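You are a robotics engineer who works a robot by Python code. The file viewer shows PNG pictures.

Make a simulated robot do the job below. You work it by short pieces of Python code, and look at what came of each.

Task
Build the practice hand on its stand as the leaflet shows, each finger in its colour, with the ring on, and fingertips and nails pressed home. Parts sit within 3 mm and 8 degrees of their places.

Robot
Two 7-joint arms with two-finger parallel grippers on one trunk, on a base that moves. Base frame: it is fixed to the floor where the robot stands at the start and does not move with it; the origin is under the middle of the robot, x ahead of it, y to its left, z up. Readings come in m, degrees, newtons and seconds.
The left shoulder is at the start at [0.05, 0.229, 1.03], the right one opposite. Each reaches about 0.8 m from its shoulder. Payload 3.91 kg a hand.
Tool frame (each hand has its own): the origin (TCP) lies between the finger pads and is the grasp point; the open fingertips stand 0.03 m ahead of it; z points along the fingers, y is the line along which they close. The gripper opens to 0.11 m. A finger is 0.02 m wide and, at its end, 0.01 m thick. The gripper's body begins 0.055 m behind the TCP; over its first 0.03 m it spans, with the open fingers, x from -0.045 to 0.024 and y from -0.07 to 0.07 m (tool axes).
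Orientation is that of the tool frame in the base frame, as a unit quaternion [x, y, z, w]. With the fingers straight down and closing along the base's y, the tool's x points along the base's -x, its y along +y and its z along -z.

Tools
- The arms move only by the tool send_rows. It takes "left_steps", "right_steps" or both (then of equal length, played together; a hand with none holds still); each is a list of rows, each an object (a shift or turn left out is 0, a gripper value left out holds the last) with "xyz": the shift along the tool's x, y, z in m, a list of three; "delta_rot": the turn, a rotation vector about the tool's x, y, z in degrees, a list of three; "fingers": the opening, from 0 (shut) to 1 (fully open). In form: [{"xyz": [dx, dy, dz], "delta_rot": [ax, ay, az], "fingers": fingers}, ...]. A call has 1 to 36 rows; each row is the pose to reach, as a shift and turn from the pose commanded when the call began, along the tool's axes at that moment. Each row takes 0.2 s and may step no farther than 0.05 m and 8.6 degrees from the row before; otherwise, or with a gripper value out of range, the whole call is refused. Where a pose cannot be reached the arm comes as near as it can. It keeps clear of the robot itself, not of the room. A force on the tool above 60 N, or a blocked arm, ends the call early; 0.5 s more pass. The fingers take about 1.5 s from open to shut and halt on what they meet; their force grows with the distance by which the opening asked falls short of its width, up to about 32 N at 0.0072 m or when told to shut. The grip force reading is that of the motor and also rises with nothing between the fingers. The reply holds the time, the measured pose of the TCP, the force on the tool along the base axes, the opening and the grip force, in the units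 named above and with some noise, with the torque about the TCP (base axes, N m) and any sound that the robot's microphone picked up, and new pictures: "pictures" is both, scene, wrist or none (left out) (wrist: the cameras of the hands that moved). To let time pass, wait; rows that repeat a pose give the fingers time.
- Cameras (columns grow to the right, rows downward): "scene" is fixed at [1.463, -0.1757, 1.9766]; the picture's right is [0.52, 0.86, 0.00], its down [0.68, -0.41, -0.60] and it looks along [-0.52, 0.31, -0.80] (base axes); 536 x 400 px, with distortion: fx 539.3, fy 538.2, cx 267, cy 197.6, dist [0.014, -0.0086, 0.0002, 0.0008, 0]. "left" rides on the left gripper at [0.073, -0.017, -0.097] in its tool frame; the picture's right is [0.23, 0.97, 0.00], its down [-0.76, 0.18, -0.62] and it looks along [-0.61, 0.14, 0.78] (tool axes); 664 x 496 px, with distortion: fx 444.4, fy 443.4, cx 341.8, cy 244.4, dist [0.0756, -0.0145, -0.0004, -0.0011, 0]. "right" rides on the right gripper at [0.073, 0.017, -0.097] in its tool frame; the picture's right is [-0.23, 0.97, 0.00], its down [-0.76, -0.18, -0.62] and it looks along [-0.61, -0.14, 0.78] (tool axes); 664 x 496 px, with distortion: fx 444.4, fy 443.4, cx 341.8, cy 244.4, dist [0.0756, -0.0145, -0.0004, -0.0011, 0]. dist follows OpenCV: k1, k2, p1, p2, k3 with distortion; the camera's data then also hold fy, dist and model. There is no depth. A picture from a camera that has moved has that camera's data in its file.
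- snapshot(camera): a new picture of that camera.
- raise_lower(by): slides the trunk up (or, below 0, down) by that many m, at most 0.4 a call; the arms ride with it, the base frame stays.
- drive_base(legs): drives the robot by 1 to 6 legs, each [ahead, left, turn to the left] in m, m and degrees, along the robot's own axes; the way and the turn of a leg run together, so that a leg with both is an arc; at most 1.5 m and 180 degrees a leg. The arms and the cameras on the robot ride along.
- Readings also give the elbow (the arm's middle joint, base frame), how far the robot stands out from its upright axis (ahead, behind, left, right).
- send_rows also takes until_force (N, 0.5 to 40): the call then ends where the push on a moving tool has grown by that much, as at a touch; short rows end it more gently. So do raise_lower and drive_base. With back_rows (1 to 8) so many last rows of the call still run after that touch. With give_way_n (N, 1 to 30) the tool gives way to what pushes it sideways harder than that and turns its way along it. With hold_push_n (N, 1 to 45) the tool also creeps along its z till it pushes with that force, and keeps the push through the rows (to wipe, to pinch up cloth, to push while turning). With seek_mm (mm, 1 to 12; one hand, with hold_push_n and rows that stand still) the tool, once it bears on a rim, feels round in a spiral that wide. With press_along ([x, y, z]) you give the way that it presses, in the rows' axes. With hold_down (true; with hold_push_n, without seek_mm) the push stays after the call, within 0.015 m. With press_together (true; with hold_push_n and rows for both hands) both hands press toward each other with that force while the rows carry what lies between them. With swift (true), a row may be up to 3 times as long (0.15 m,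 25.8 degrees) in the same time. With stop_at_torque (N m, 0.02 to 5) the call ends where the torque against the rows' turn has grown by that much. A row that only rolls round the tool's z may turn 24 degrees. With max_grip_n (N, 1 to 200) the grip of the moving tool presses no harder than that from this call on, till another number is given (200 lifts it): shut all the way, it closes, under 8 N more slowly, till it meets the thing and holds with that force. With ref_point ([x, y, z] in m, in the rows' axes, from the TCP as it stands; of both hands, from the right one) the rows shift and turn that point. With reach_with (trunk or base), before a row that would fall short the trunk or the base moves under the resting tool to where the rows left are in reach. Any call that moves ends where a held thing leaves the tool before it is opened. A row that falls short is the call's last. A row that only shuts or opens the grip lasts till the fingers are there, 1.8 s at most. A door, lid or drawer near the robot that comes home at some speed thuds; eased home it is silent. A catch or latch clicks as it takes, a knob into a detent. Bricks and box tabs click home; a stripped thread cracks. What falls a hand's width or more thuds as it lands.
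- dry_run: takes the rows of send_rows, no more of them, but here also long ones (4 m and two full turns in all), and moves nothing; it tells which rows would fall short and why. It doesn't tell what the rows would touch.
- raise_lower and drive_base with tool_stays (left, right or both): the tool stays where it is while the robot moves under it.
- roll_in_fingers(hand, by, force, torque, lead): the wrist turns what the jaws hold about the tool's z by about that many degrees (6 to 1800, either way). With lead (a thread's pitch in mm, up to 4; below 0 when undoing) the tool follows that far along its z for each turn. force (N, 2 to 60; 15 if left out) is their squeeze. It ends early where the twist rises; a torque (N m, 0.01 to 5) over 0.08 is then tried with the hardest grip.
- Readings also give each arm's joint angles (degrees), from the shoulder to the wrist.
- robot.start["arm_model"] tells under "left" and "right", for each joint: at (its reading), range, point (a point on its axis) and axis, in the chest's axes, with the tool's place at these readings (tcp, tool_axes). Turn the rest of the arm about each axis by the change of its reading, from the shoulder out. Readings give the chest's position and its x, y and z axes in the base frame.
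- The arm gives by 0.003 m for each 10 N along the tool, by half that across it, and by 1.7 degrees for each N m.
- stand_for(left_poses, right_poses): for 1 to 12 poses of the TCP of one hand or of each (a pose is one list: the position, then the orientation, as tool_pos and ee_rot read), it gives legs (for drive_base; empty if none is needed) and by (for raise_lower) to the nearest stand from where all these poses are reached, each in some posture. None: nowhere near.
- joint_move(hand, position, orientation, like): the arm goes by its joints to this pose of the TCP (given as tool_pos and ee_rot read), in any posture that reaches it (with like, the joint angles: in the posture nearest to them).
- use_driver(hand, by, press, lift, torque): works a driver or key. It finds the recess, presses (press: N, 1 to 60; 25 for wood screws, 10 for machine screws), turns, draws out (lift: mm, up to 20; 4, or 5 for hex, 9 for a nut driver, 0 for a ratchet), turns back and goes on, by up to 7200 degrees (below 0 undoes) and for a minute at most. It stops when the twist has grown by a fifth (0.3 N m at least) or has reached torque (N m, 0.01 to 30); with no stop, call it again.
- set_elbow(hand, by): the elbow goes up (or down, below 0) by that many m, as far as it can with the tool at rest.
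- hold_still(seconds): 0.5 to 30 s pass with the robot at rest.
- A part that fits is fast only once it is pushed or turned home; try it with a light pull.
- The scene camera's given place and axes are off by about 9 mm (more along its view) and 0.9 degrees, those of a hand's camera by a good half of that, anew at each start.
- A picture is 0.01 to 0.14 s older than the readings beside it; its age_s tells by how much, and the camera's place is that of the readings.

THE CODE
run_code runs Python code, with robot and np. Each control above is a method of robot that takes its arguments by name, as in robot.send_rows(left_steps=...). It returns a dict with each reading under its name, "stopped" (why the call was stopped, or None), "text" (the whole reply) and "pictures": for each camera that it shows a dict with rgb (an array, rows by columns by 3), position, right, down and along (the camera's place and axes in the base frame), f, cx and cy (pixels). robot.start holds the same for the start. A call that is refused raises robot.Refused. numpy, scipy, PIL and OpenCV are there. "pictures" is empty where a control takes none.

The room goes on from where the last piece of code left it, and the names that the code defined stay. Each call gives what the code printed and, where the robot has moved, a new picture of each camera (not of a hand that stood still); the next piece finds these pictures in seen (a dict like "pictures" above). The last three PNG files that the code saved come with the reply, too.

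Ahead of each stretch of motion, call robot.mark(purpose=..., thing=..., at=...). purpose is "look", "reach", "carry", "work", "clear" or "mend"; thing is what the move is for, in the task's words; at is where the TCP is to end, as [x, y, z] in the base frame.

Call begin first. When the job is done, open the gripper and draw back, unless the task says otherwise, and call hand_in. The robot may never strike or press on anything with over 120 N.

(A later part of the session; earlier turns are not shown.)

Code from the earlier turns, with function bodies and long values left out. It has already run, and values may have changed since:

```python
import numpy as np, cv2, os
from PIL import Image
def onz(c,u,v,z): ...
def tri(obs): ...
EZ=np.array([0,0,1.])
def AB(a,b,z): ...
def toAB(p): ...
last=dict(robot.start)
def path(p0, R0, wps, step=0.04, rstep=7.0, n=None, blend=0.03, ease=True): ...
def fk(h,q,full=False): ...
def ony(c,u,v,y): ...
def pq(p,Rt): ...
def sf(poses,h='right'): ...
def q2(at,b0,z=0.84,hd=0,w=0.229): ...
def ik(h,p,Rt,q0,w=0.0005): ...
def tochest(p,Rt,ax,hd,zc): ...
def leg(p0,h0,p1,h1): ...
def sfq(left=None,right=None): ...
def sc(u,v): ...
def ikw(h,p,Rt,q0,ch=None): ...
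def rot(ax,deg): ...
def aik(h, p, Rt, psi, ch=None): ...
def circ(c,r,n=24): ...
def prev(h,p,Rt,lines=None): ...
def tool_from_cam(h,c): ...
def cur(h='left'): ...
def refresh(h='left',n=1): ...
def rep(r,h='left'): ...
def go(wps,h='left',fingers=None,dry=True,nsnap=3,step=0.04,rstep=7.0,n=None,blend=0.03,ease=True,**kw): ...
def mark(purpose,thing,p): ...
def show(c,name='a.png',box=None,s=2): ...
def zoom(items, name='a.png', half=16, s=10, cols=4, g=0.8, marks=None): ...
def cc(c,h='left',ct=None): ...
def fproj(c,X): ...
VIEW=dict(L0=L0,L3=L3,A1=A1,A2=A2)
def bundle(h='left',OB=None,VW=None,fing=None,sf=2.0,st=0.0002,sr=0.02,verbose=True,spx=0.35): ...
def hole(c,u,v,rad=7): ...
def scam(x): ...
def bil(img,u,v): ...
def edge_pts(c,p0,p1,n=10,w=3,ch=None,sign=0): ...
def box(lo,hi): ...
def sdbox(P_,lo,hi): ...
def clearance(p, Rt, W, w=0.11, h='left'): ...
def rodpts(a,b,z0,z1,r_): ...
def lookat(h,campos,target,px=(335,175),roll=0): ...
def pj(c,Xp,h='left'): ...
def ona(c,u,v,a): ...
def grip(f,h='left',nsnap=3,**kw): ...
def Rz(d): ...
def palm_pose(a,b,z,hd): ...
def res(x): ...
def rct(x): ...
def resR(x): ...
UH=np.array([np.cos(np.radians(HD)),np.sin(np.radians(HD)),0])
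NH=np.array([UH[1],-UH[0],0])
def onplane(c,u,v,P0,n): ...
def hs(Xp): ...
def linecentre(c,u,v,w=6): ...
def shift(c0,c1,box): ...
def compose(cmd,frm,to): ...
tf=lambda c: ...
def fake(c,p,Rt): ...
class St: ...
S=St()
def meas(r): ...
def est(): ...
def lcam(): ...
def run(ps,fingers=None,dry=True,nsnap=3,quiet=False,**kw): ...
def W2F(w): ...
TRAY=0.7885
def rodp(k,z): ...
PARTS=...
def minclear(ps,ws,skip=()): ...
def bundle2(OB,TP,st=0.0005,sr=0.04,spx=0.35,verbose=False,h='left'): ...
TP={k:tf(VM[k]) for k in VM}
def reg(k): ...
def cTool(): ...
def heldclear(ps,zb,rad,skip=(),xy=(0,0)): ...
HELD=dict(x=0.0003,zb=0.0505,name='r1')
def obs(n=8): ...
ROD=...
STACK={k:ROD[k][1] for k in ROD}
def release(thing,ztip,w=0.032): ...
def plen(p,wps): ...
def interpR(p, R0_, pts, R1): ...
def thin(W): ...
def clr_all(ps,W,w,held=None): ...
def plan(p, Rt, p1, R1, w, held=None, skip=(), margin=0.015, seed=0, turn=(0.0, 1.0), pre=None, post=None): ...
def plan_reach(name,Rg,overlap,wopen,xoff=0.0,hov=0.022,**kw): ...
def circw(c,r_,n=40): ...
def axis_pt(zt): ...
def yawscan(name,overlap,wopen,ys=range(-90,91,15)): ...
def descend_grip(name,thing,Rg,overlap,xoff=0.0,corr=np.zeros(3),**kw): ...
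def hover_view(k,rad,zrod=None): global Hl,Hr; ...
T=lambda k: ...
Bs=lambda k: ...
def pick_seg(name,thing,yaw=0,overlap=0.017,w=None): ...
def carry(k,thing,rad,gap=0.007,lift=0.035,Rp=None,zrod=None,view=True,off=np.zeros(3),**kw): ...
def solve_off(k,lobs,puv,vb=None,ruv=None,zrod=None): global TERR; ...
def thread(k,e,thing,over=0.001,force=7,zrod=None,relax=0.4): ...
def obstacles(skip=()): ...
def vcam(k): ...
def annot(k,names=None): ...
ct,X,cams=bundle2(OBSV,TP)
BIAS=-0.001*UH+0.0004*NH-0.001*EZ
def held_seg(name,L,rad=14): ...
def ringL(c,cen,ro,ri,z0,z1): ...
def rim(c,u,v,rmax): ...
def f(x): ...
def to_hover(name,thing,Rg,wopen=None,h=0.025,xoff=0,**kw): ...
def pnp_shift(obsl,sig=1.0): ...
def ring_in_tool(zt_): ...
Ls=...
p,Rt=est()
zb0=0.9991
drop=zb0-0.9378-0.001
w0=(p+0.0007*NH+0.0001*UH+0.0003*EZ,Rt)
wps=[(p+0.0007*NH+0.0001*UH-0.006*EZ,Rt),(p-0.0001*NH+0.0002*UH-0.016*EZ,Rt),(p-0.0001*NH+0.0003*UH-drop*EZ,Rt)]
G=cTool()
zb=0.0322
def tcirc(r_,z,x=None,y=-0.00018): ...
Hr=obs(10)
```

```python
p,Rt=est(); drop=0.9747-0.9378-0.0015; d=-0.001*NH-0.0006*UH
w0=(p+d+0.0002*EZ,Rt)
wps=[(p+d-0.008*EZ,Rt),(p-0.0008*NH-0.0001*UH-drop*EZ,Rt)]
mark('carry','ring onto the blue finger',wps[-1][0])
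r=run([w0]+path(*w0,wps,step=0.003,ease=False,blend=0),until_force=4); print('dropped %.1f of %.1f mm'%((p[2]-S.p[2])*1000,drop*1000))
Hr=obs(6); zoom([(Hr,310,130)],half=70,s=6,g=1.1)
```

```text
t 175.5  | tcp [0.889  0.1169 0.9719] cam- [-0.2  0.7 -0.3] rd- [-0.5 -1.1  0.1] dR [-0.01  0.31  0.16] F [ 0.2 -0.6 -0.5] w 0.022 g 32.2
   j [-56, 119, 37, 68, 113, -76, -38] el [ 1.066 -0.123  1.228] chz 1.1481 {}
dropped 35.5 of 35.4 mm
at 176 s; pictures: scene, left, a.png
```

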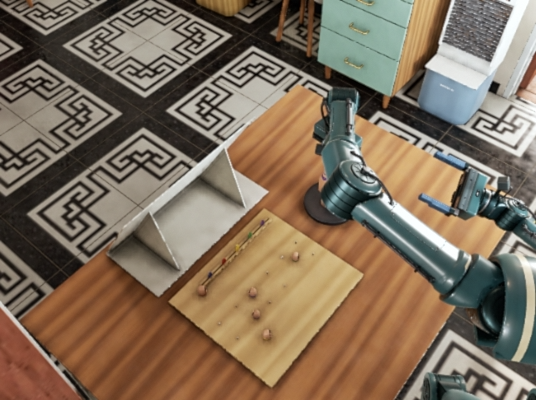

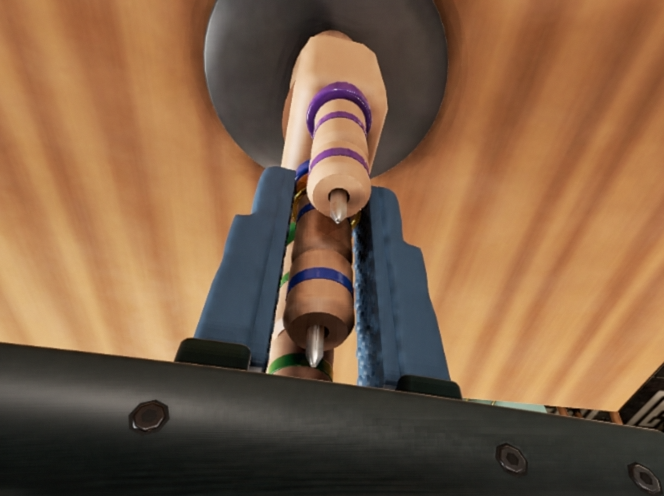

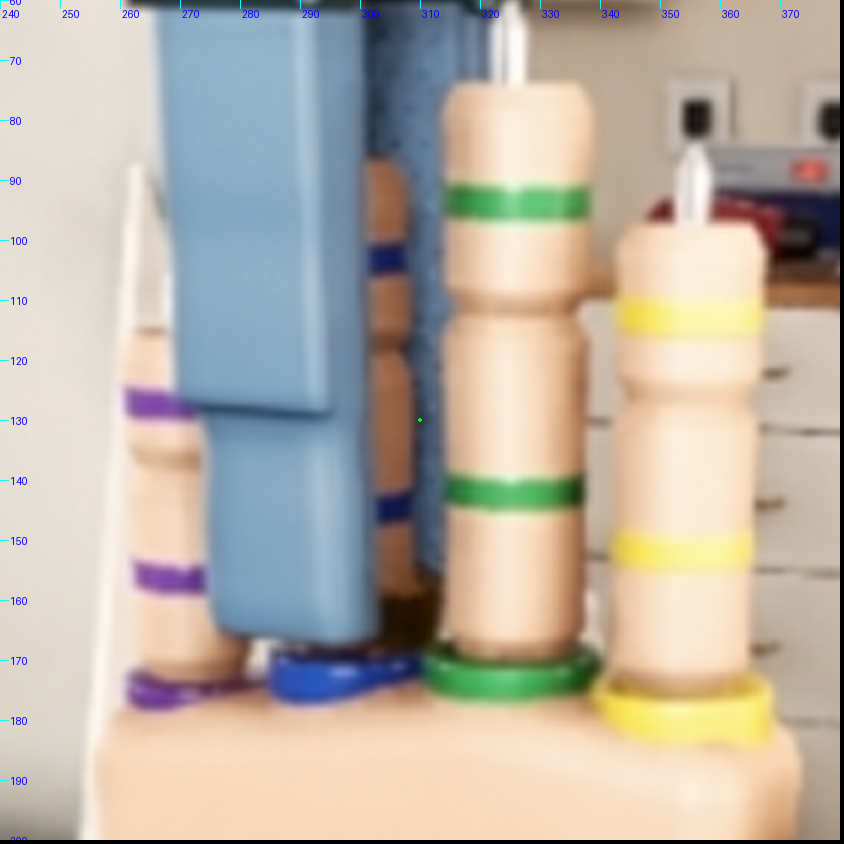

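```python
import inspect
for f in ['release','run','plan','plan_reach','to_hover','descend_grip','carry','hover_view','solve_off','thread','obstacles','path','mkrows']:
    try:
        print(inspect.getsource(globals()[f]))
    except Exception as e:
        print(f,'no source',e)
print(S.p,S.R)
print(PARTS)
print(ROD,STACK,BIAS)
```

```text
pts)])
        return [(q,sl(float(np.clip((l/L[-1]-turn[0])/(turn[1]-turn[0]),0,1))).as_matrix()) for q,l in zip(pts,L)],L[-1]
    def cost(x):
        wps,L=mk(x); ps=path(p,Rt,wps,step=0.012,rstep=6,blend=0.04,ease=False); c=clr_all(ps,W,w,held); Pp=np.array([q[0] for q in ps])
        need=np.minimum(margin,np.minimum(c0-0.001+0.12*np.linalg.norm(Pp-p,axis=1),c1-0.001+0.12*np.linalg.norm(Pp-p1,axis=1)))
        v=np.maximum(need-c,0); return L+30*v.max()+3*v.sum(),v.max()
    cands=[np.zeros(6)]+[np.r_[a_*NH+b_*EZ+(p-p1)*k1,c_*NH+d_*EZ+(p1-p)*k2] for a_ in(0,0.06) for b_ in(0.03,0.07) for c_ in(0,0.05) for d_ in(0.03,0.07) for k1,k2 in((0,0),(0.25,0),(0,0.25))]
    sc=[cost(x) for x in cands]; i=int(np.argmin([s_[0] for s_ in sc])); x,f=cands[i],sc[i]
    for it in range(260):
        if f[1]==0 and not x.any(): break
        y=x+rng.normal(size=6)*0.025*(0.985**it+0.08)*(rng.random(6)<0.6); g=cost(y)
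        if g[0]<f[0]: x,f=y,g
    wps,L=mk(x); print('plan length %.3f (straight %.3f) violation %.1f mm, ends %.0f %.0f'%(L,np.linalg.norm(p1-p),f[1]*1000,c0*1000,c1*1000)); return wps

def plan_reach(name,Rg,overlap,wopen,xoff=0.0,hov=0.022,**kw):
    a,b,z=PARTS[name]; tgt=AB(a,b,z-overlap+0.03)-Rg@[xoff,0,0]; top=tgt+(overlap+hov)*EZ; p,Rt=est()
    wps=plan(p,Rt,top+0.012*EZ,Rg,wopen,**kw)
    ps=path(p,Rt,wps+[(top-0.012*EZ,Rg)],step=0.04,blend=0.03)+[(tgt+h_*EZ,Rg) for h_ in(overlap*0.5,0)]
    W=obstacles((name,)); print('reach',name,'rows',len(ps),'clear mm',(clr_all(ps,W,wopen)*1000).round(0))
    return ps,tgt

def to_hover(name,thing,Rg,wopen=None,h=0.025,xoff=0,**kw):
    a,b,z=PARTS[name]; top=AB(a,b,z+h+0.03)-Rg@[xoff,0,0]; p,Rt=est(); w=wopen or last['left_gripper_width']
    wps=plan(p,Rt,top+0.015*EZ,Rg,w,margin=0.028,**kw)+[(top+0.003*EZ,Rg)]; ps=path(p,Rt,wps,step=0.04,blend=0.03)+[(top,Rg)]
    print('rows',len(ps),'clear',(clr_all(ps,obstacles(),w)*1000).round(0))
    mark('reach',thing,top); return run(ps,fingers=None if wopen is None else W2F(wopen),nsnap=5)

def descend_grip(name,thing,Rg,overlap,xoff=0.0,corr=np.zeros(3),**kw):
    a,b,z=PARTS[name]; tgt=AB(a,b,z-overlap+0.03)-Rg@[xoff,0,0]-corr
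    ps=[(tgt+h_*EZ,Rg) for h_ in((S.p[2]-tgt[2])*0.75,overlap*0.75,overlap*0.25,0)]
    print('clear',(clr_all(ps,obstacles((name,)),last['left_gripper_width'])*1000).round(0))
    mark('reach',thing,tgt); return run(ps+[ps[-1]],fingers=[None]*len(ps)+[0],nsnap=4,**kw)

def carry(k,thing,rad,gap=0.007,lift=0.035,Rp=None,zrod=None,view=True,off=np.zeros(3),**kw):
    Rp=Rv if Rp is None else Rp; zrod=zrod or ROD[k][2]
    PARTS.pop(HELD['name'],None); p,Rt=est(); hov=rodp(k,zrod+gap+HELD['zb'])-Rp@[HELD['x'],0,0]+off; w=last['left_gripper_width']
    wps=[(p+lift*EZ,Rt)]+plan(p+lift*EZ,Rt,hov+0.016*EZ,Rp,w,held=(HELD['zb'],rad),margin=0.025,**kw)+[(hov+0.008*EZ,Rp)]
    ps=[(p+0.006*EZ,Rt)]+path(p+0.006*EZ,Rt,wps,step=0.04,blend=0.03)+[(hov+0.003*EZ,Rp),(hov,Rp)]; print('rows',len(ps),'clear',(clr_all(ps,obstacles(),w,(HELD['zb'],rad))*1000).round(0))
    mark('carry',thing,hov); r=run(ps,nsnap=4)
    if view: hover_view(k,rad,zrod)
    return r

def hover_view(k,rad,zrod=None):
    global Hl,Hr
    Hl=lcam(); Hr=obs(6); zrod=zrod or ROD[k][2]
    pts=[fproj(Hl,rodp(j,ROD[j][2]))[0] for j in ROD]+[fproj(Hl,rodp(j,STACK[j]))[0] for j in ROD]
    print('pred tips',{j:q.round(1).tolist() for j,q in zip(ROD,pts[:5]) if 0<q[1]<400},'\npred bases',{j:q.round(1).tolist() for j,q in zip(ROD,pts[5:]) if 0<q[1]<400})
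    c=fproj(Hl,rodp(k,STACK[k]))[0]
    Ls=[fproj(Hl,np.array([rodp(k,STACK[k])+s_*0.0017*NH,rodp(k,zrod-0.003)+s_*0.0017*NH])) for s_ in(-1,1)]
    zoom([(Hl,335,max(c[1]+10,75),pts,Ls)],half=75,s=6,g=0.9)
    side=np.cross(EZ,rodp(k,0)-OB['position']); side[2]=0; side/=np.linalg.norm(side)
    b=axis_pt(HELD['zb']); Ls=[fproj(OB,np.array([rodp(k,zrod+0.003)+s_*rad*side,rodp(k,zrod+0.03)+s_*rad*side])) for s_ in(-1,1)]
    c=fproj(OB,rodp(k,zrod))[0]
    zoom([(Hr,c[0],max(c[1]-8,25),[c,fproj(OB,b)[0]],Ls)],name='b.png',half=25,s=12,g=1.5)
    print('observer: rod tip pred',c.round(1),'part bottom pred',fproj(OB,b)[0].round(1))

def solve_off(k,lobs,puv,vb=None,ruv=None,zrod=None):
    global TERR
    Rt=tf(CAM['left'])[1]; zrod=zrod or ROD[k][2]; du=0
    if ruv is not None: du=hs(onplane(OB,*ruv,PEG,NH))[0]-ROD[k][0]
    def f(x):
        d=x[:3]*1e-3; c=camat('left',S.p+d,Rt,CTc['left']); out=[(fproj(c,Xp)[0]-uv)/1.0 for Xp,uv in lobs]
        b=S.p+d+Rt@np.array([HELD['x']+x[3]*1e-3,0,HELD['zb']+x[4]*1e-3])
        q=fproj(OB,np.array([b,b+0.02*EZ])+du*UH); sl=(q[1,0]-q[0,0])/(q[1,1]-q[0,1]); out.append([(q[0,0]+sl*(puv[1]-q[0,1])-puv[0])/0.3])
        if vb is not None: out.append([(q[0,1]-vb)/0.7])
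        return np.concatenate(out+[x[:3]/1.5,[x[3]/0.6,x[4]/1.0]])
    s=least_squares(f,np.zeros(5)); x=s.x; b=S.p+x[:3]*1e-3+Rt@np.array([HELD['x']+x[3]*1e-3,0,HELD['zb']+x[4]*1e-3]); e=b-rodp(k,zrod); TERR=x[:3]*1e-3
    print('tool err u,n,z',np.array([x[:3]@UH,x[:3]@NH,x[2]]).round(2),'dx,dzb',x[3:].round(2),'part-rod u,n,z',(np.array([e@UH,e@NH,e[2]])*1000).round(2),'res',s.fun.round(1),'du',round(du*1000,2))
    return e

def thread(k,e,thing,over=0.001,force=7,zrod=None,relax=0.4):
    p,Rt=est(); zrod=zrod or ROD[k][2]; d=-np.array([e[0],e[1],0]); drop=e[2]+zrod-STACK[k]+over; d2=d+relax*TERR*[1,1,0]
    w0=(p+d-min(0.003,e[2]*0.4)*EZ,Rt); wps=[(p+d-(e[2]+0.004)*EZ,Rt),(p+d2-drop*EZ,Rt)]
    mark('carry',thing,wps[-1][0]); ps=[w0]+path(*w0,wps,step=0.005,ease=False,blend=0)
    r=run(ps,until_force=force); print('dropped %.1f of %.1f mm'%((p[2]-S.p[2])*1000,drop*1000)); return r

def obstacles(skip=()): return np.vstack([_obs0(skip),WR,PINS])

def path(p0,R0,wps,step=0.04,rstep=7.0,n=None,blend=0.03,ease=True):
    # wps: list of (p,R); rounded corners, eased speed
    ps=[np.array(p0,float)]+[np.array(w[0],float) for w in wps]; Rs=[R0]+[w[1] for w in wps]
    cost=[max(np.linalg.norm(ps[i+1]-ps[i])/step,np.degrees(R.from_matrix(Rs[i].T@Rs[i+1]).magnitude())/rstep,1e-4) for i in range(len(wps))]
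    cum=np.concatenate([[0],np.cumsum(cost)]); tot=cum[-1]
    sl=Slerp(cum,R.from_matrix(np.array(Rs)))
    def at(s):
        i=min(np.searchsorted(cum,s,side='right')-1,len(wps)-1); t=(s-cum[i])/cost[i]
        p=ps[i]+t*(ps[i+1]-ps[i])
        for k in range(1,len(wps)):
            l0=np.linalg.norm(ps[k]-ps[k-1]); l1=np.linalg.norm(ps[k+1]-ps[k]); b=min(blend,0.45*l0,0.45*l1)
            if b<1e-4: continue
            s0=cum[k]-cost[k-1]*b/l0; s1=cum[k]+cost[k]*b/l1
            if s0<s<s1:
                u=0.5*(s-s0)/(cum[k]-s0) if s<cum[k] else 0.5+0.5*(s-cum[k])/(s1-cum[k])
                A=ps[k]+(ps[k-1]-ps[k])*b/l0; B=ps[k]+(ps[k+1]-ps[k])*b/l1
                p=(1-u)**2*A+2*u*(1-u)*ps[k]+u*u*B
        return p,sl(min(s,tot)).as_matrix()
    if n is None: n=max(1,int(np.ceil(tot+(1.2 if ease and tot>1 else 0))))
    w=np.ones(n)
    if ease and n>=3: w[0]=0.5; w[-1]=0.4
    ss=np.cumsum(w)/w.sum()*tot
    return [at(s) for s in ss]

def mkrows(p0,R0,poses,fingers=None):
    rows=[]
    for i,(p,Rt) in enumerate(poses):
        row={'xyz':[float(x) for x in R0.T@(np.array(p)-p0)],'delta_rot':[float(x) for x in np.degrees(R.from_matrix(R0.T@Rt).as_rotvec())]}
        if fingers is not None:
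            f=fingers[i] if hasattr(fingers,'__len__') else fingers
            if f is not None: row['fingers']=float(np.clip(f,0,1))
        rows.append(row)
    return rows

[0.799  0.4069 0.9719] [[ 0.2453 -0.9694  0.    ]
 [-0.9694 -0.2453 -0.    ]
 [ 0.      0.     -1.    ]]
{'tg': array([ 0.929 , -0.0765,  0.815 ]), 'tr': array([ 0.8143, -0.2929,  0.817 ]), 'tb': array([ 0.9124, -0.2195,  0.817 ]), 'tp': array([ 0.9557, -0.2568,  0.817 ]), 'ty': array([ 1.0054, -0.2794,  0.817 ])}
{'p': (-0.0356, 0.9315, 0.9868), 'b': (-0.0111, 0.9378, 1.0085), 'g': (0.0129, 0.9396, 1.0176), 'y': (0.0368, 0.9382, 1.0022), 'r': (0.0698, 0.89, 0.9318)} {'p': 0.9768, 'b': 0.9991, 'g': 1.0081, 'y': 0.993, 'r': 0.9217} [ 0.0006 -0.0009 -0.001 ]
at 176 s; pictures: none, as the robot has not moved
```

```python
keys=[k for k in TP if k in VIEW]
print(keys)
best={}
for n in ['tr','ty','tg','tb','tp']:
    L=[]
    for k in keys:
        c=vcam(k); P=AB(*PARTS[n]); d=P-c['position']
        if d@c['along']<=0: continue
        q=fproj(c,P)[0]
        if 25<q[0]<640 and 25<q[1]<470:
            az=np.degrees(np.arctan2(*toAB(-d)[1::-1])); el=np.degrees(np.arcsin(-d[2]/np.linalg.norm(d)))
            L.append((round(np.linalg.norm(d),3),k,q.round(0).tolist(),round(az),round(el)))
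    L.sort(); best[n]=L; print(n,L[:12])
```

```text
['L0', 'L3', 'A1', 'A2', 'A3', 'L4', 'A4', 'A5', 'A6', 'A7', 'A9', 'A10', 'Gb1', 'Gp1', 'Gy2', 'Gg2', 'Gb2', 'Gp2', 'A11']
Traceback (most recent call last):
  File "code102", line 7, in <module>
    c=vcam(k); P=AB(*PARTS[n]); d=P-c['position']
  File "code83", line 4, in vcam
    d=camat('left',*TP[k],CTc['left']); d['rgb']=VIEW[k]['rgb']; return d
  File "code5", line 19, in camat
    c=dict(P[h]); M=Rt@ct[1]; c.update(position=p+Rt@ct[0],right=M[:,0],down=M[:,1],along=M[:,2]); return c
           ~^^^
IndexError: only integers, slices (`:`), ellipsis (`...`), numpy.newaxis (`None`) and integer or boolean arrays are valid indices
at 176 s; pictures: none, as the robot has not moved
```

```python
import linecache
P=robot.start['pictures']
def bestviews(Xp):
    L=[]
    for k in [k for k in TP if k in VIEW]:
        c=vcam(k); d=Xp-c['position']
        if d@c['along']<=0: continue
        q=fproj(c,Xp)[0]
        if 25<q[0]<640 and 25<q[1]<470:
            t_=toAB(-d); az=np.degrees(np.arctan2(t_[1],t_[0])); el=np.degrees(np.arcsin(-d[2]/np.linalg.norm(d)))
            L.append((round(float(np.linalg.norm(d)),3),k,q.round(0).tolist(),round(az),round(el)))
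    L.sort(); return L
BV={n:bestviews(AB(*PARTS[n])) for n in ['tr','ty','tg','tb','tp']}
for n in BV: print(n,BV[n][:12])
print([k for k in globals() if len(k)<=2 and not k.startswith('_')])
```

```text
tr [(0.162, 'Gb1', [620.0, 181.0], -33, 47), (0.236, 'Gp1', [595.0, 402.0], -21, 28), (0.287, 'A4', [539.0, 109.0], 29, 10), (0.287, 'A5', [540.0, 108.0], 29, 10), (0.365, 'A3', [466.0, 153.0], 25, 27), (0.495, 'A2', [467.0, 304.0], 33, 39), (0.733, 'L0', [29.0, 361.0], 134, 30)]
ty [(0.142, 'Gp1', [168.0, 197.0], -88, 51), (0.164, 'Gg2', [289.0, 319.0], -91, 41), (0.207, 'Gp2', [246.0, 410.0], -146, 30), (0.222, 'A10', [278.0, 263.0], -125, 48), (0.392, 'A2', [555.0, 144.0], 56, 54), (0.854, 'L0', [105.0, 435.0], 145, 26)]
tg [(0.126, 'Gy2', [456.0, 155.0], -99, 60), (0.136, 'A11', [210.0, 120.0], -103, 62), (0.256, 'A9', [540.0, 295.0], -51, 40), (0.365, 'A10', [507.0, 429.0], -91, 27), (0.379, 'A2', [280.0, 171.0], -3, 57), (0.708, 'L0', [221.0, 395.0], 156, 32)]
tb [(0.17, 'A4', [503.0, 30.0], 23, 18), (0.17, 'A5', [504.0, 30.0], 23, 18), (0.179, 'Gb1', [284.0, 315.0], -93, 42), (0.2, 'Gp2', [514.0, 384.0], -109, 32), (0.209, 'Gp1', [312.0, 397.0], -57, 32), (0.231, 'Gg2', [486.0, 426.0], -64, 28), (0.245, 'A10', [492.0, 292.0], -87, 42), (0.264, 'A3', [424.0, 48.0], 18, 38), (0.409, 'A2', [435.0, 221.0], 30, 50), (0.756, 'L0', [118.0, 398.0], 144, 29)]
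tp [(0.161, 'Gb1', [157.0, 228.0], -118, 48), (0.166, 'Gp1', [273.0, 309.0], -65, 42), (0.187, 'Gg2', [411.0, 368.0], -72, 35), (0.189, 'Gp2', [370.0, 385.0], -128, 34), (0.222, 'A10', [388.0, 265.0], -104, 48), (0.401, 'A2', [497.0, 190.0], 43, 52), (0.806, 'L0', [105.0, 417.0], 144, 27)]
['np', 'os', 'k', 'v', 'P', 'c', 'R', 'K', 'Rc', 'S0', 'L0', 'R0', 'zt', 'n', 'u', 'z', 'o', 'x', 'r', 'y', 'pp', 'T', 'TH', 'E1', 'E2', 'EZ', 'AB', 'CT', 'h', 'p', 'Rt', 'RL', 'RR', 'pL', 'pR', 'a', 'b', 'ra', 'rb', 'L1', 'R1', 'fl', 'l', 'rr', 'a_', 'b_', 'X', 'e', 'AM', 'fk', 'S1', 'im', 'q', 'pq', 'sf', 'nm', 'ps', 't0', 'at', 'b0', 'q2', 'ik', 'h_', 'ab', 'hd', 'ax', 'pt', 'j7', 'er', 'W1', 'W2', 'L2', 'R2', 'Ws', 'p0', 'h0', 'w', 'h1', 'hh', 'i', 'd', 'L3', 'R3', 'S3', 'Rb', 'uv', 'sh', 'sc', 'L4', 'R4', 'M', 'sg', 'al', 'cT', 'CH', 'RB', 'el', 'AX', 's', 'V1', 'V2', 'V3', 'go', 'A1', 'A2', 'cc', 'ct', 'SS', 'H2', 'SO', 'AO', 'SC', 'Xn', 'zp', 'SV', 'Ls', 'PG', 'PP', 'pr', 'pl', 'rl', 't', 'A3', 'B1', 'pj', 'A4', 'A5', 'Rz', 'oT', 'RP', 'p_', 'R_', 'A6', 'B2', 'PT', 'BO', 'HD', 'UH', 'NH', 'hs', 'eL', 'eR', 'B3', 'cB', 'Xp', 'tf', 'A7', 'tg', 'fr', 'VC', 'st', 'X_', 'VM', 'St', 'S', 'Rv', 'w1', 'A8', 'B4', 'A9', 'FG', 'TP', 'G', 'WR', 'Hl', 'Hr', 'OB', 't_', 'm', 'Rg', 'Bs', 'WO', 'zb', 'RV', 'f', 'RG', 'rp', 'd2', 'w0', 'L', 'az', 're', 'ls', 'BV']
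at 176 s; pictures: none, as the robot has not moved
```

```python
def tipviews(n,ks,name,half=50,s=4,dz=-0.008):
    its=[]
    for k in ks:
        c=vcam(k); q=fproj(c,AB(*PARTS[n])+dz*EZ)[0]; its.append((c,q[0],q[1],[]))
    zoom(its,name=name,half=half,s=s,cols=3,g=0.8)
tipviews('tr',['Gb1','Gp1','A4','A3','A2'],'a.png')
tipviews('ty',['Gp1','Gg2','Gp2','A10','A2'],'b.png')
tipviews('tg',['Gy2','A11','A9','A10','A2'],'c.png')
```

```text
at 176 s; pictures: a.png, b.png, c.png
```

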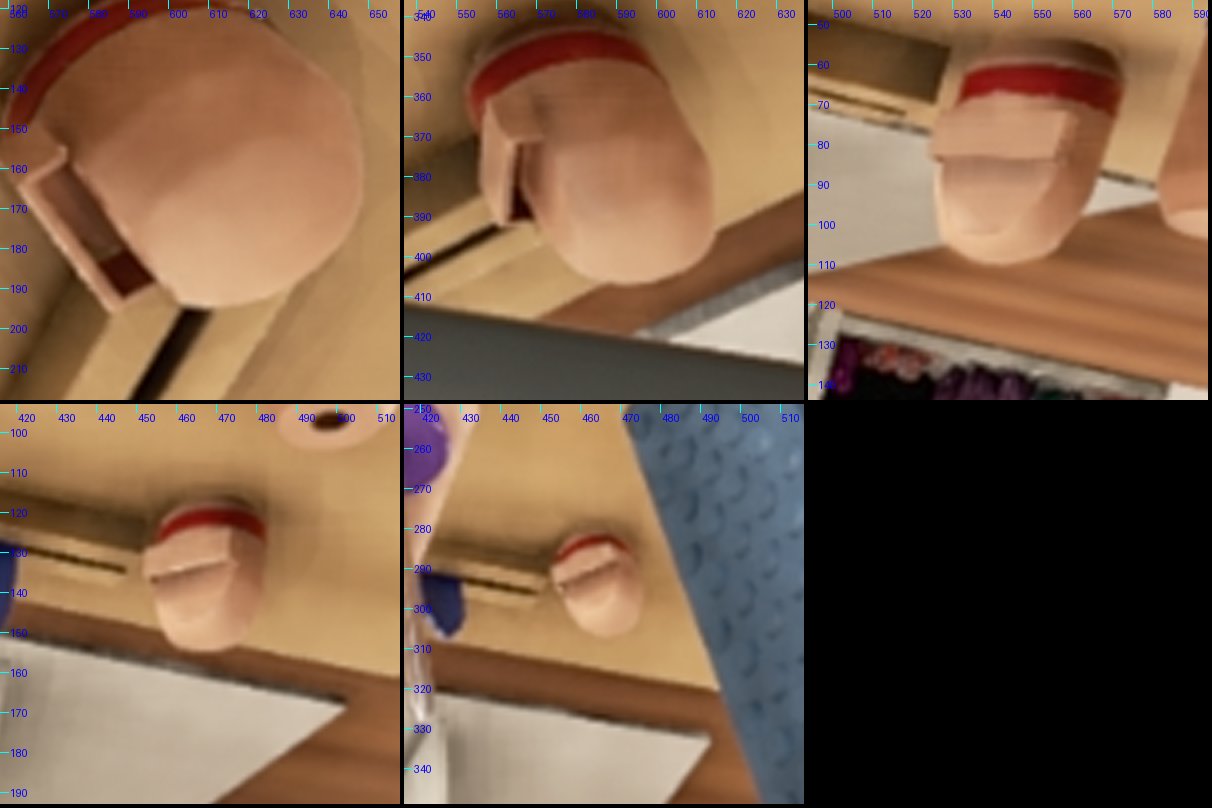

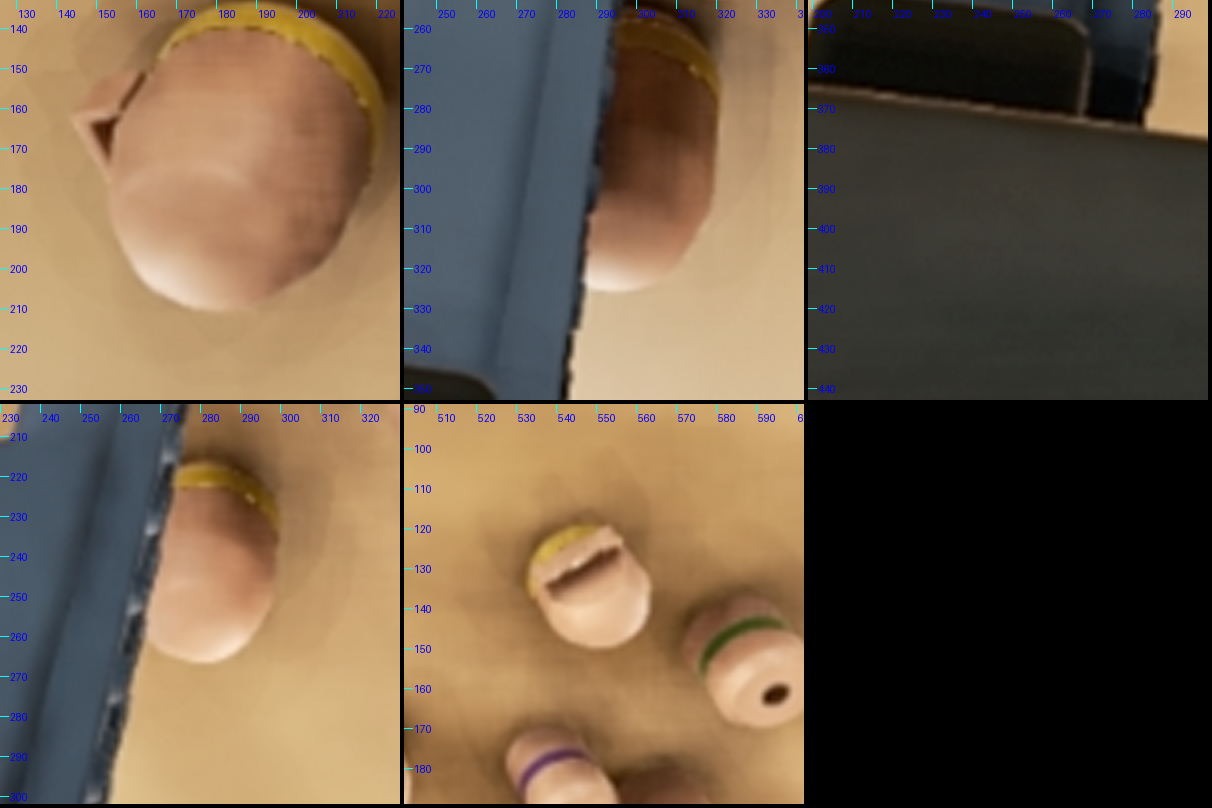

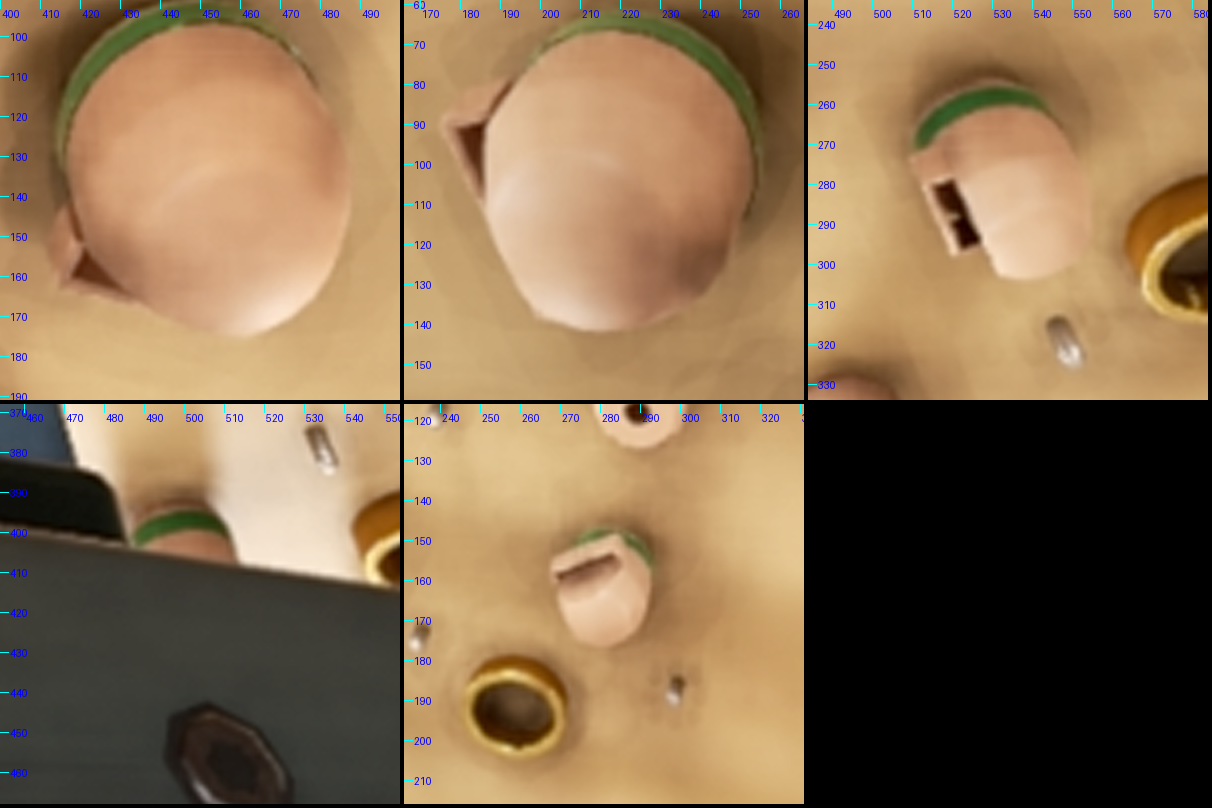

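```python
tipviews('tb',['A4','Gb1','Gp2','A10','A3','A2'],'a.png')
tipviews('tp',['Gb1','Gp1','Gg2','Gp2','A10','A2'],'b.png')
Image.fromarray(np.hstack([annot('Gb1'),annot('Gp1')])).save('c.png')
```

```text
at 176 s; pictures: a.png, b.png, c.png
```

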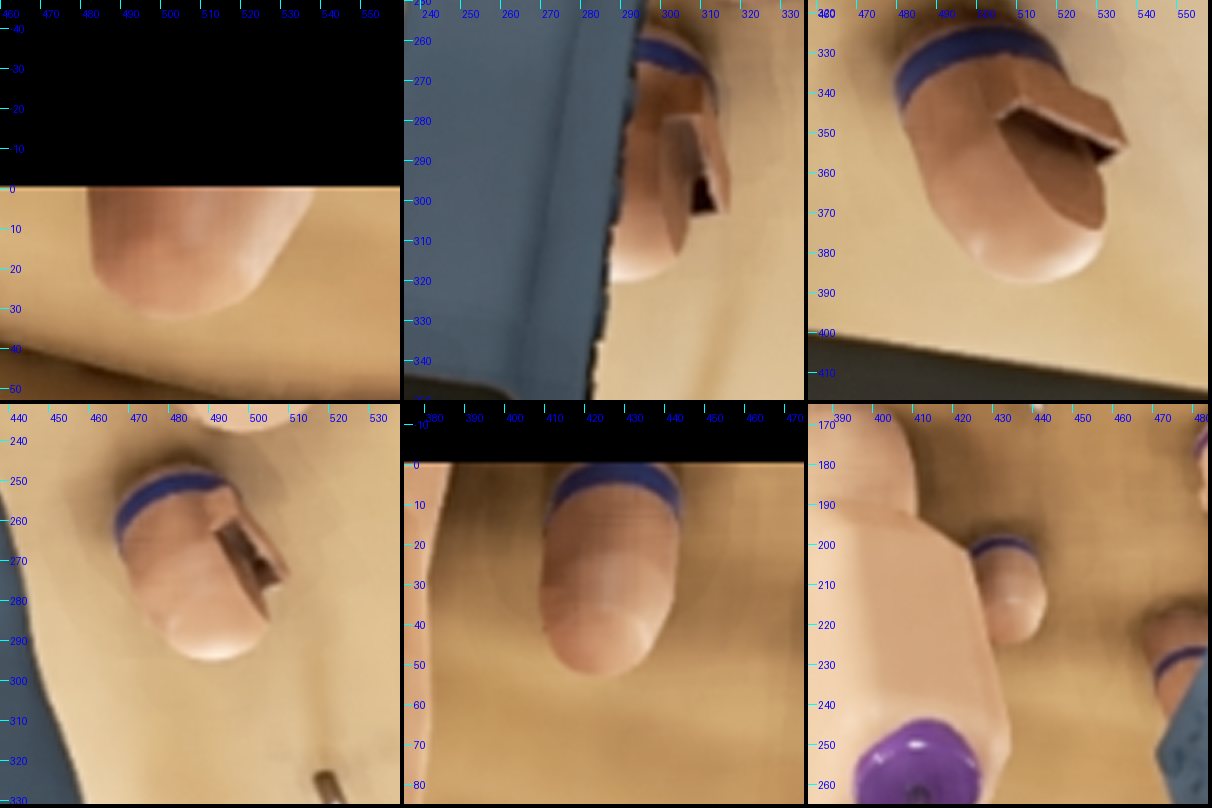

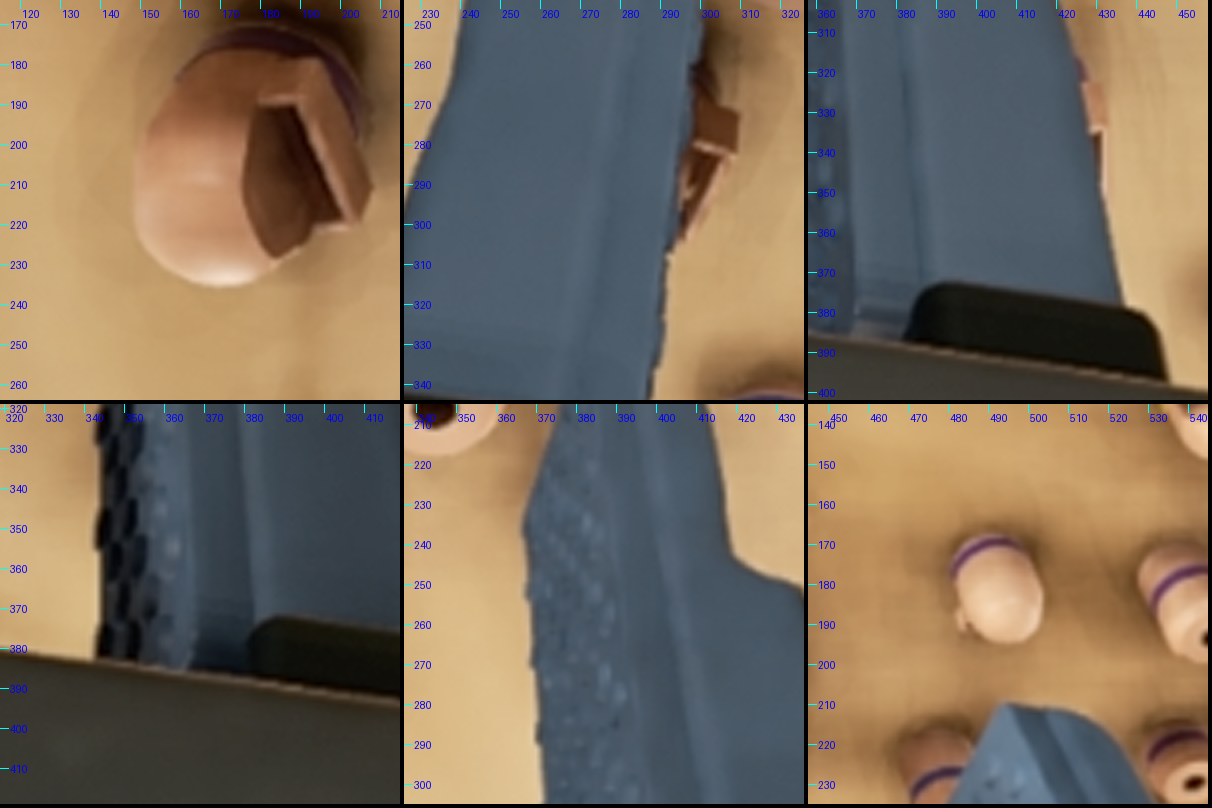

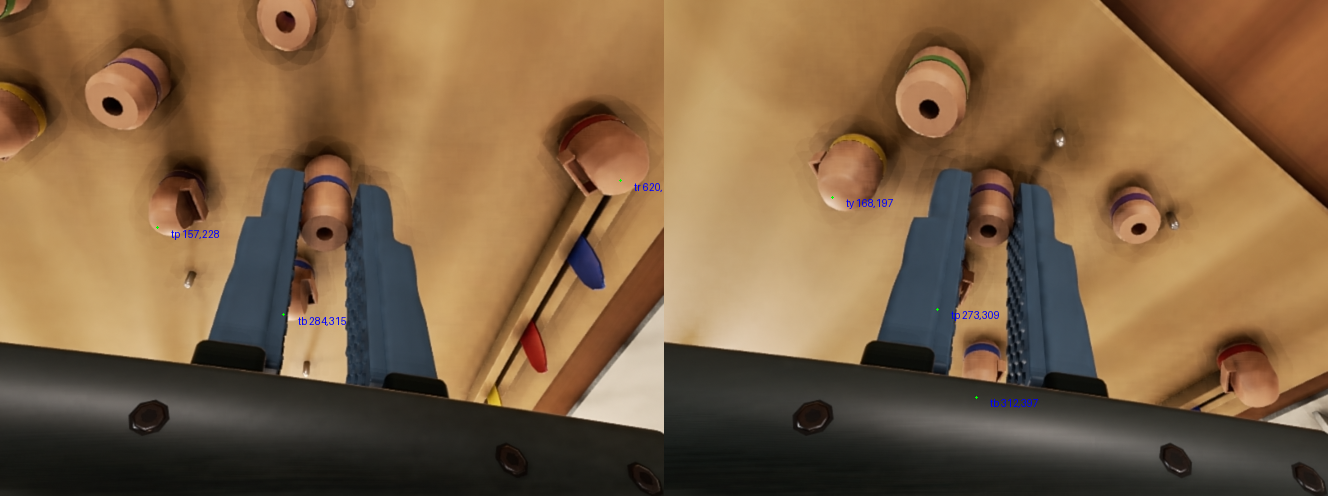

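```python
zoom([(vcam('Gb1'),580,172,[]),(vcam('Gp1'),568,378,[]),(vcam('A4'),546,82,[]),(vcam('A3'),463,133,[]),(vcam('Gp2'),520,355,[]),(vcam('Gb1'),192,203,[])],name='a.png',half=25,s=9,cols=3,g=0.8)
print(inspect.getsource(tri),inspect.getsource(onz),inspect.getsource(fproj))
```

```text
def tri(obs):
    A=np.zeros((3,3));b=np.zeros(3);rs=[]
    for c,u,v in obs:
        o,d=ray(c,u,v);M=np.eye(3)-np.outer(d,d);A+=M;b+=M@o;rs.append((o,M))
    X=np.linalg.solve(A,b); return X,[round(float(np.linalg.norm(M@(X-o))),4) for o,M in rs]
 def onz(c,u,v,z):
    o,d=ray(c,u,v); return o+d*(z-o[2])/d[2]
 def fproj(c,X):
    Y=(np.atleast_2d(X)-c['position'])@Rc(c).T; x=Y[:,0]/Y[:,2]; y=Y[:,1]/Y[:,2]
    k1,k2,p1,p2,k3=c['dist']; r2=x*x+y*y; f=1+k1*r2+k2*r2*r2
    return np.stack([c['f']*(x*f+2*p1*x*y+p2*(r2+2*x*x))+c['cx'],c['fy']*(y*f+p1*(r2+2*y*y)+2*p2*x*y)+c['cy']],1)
at 176 s; pictures: a.png
```

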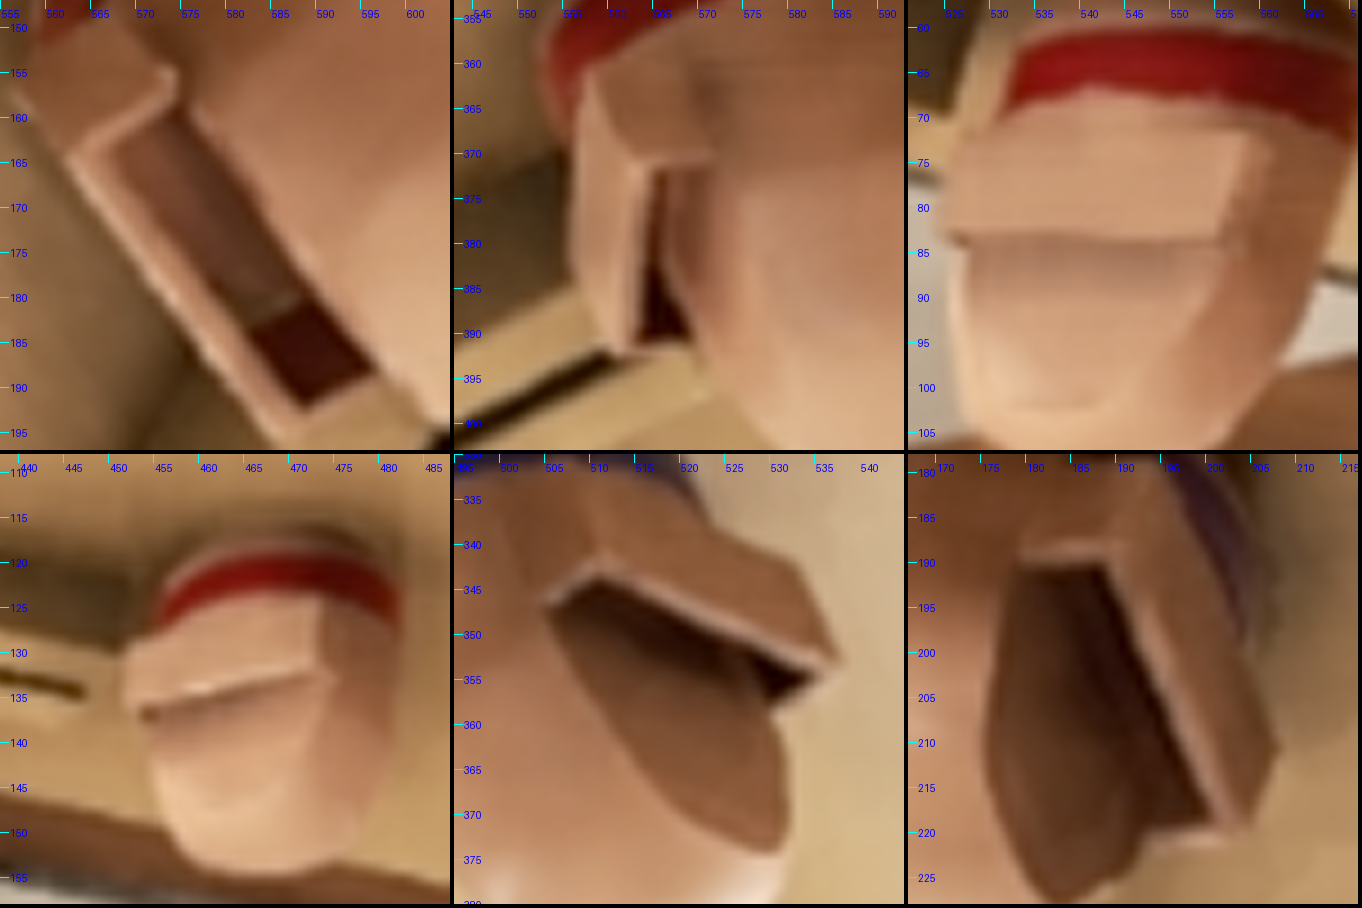

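```python
def tr3(L): 
    X_,res=tri([(vcam(k),u,v) for k,u,v in L]); return toAB(X_).round(4),res
c1=tr3([('Gb1',562,164.5),('Gp1',562.5,370.5),('A4',555.5,83.5),('A3',472,131.5)]); print('near top',c1)
c2=tr3([('Gb1',586,197),('Gp1',560.5,392.5),('A4',523.5,82.5),('A3',451,135.5)]); print('far top',c2)
c3=tr3([('Gb1',555.5,157),('Gp1',557,360.5),('A4',558.5,71.5),('A3',472.5,123.5)]); print('near bottom',c3)
def edge_az(k,p1,p2,z):
    c=vcam(k) if isinstance(k,str) else k; A_=toAB(onz(c,*p1,z)); B_=toAB(onz(c,*p2,z)); d=B_-A_
    print('  ',k if isinstance(k,str) else '','mid',((A_+B_)/2).round(4),'len %.1f'%(np.linalg.norm(d)*1000),'dir %.1f'%np.degrees(np.arctan2(d[1],d[0])))
z=c1[0][2]
edge_az('Gb1',(562,164.5),(586,197),z); edge_az('Gp1',(562.5,370.5),(560.5,392.5),z); edge_az('A3',(472,131.5),(451,135.5),z)
print('side wall'); edge_az('Gb1',(562,164.5),(574.5,155),z)
print('inner'); edge_az('Gb1',(566.5,163.5),(588.8,192.8),z); edge_az('Gb1',(588.8,192.8),(597,188),z)
print('tb'); edge_az('Gp2',(511.3,341.5),(537.5,353.8),z)
print('tp'); edge_az('Gb1',(190.3,187.7),(203.5,220.5),z)
print(TRAY)
```

```text
near top (array([ 0.8267, -0.2909,  0.8058]), [0.0001, 0.0002, 0.0001, 0.0001])
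far top (array([ 0.8135, -0.28  ,  0.8055]), [0.0002, 0.0002, 0.0001, 0.0005])
near bottom (array([ 0.8267, -0.2906,  0.7998]), [0.0002, 0.0002, 0.0001, 0.0005])
   Gb1 mid [ 0.8202 -0.2854  0.8058] len 17.1 dir 140.6
   Gp1 mid [ 0.8203 -0.2857  0.8058] len 17.4 dir 140.7
   A3 mid [ 0.8208 -0.2852  0.8058] len 16.2 dir 135.6
side wall
   Gb1 mid [ 0.8256 -0.2927  0.8058] len 4.4 dir -122.7
inner
   Gb1 mid [ 0.8195 -0.2865  0.8058] len 15.5 dir 141.3
   Gb1 mid [ 0.8126 -0.2827  0.8058] len 2.7 dir -129.6
tb
   Gp2 mid [ 0.9026 -0.2219  0.8058] len 14.4 dir 105.7
tp
   Gb1 mid [ 0.9455 -0.26    0.8058] len 13.8 dir 104.3
0.7885
at 176 s; pictures: none, as the robot has not moved
```

```python
print({k:toAB(v).round(4).tolist() for k,v in X.items()})
print(HELD,last['left_joint angles'])
```

```text
{'peg': [0.8905, 0.1287, 0.8231], 'leafc': [0.7341, 0.0529, 0.7826], 'trayc': [0.7654, -0.0029, 0.7894], 'y1': [0.9269, -0.0148, 0.8249], 'y2': [0.9737, -0.0766, 0.8096], 'pin1': [0.9551, -0.0367, 0.7968], 'pin2': [0.9001, -0.0368, 0.7963], 'pin3': [0.9005, -0.095, 0.7967], 'leafc2': [0.7373, -0.3673, 0.7837], 'np': [0.7997, -0.0528, 0.8197], 'ng': [0.8005, -0.1029, 0.8201], 'nb': [0.8003, -0.2533, 0.8198], 'p1': [0.962, -0.2978, 0.8174], 'p2': [0.9178, -0.3224, 0.8064], 'dp': [0.9508, -0.1732, 0.9222], 'b1': [0.9008, -0.2692, 0.8274], 'sup': [0.6624, -0.0325, 0.9864], 'pin4': [0.9558, -0.1528, 0.7968], 'r1': [1.0457, -0.1458, 0.8214], 'b2': [1.0293, -0.0551, 0.8127], 'g1': [0.9563, -0.3272, 0.8313], 'g2': [0.9969, -0.3192, 0.8152]}
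{'x': np.float64(0.0006214289471379894), 'zb': 0.0322, 'name': 'ring', 'y': np.float64(-0.00018227238660471027), 'zt': np.float64(0.024451757359930992), 'uv': (325.53440626769867, 223.5941098735133)} [-55.6, 118.8, 36.8, 68.5, 113.4, -76.0, -37.8]
at 176 s; pictures: none, as the robot has not moved
```

```python
def ringab(a,b,z,r_,t0=0,t1=360,n=40):
    t=np.radians(np.linspace(t0,t1,n)); return np.array([AB(a+r_*np.cos(x),b+r_*np.sin(x),z) for x in t])
TIP={'tr':dict(a=0.8143,b=-0.2929,r=0.011,az=50.6,d=0.0095,w=0.0171),
     'ty':dict(a=1.004,b=-0.279,r=0.009,az=40,d=0.008,w=0.0144),
     'tg':dict(a=0.929,b=-0.0765,r=0.009,az=20,d=0.008,w=0.0144),
     'tb':dict(a=0.9115,b=-0.2195,r=0.009,az=195.7,d=0.008,w=0.0144),
     'tp':dict(a=0.9545,b=-0.2575,r=0.0085,az=194.3,d=0.008,w=0.0135)}
def tipwire(t,z0=0.7888,zb=0.0045,zp=(0.011,0.017),H=0.028):
    n_=np.array([np.cos(np.radians(t['az'])),np.sin(np.radians(t['az']))]); s_=np.array([-n_[1],n_[0]]); c_=np.array([t['a'],t['b']])
    zp=t.get('zp',zp); H=t.get('H',H)
    L=[ringab(t['a'],t['b'],z0+t.get('zb',zb),t['r'])]
    q=lambda i,j,k: AB(*(c_+i*n_+j*s_*t['w']/2),z0+k)
    L.append(np.array([q(t['d']-0.004,-1,zp[1]),q(t['d'],-1,zp[1]),q(t['d'],1,zp[1]),q(t['d']-0.004,1,zp[1])]))
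    L.append(np.array([q(t['d'],-1,zp[1]),q(t['d'],-1,zp[0]),q(t['d'],1,zp[0]),q(t['d'],1,zp[1])]))
    L.append(np.array([AB(*c_,z0+H-0.002),AB(*c_,z0+H)]))
    return L
def tipov(n,ks,name,half=45,s=5,cols=3):
    its=[]
    for k in ks:
        c=vcam(k) if isinstance(k,str) else k; t=TIP[n]; q=fproj(c,AB(t['a'],t['b'],0.803))[0]; its.append((c,q[0],q[1],[],[fproj(c,L) for L in tipwire(t)]))
    zoom(its,name=name,half=half,s=s,cols=cols,g=0.8)
tipov('tr',['Gb1','Gp1','A4','A3','A2'],'a.png')
tipov('ty',['Gp1','Gg2','A10','A2'],'b.png')
tipov('tg',['Gy2','A11','A9','A2'],'c.png')
```

```text
at 176 s; pictures: a.png, b.png, c.png
```

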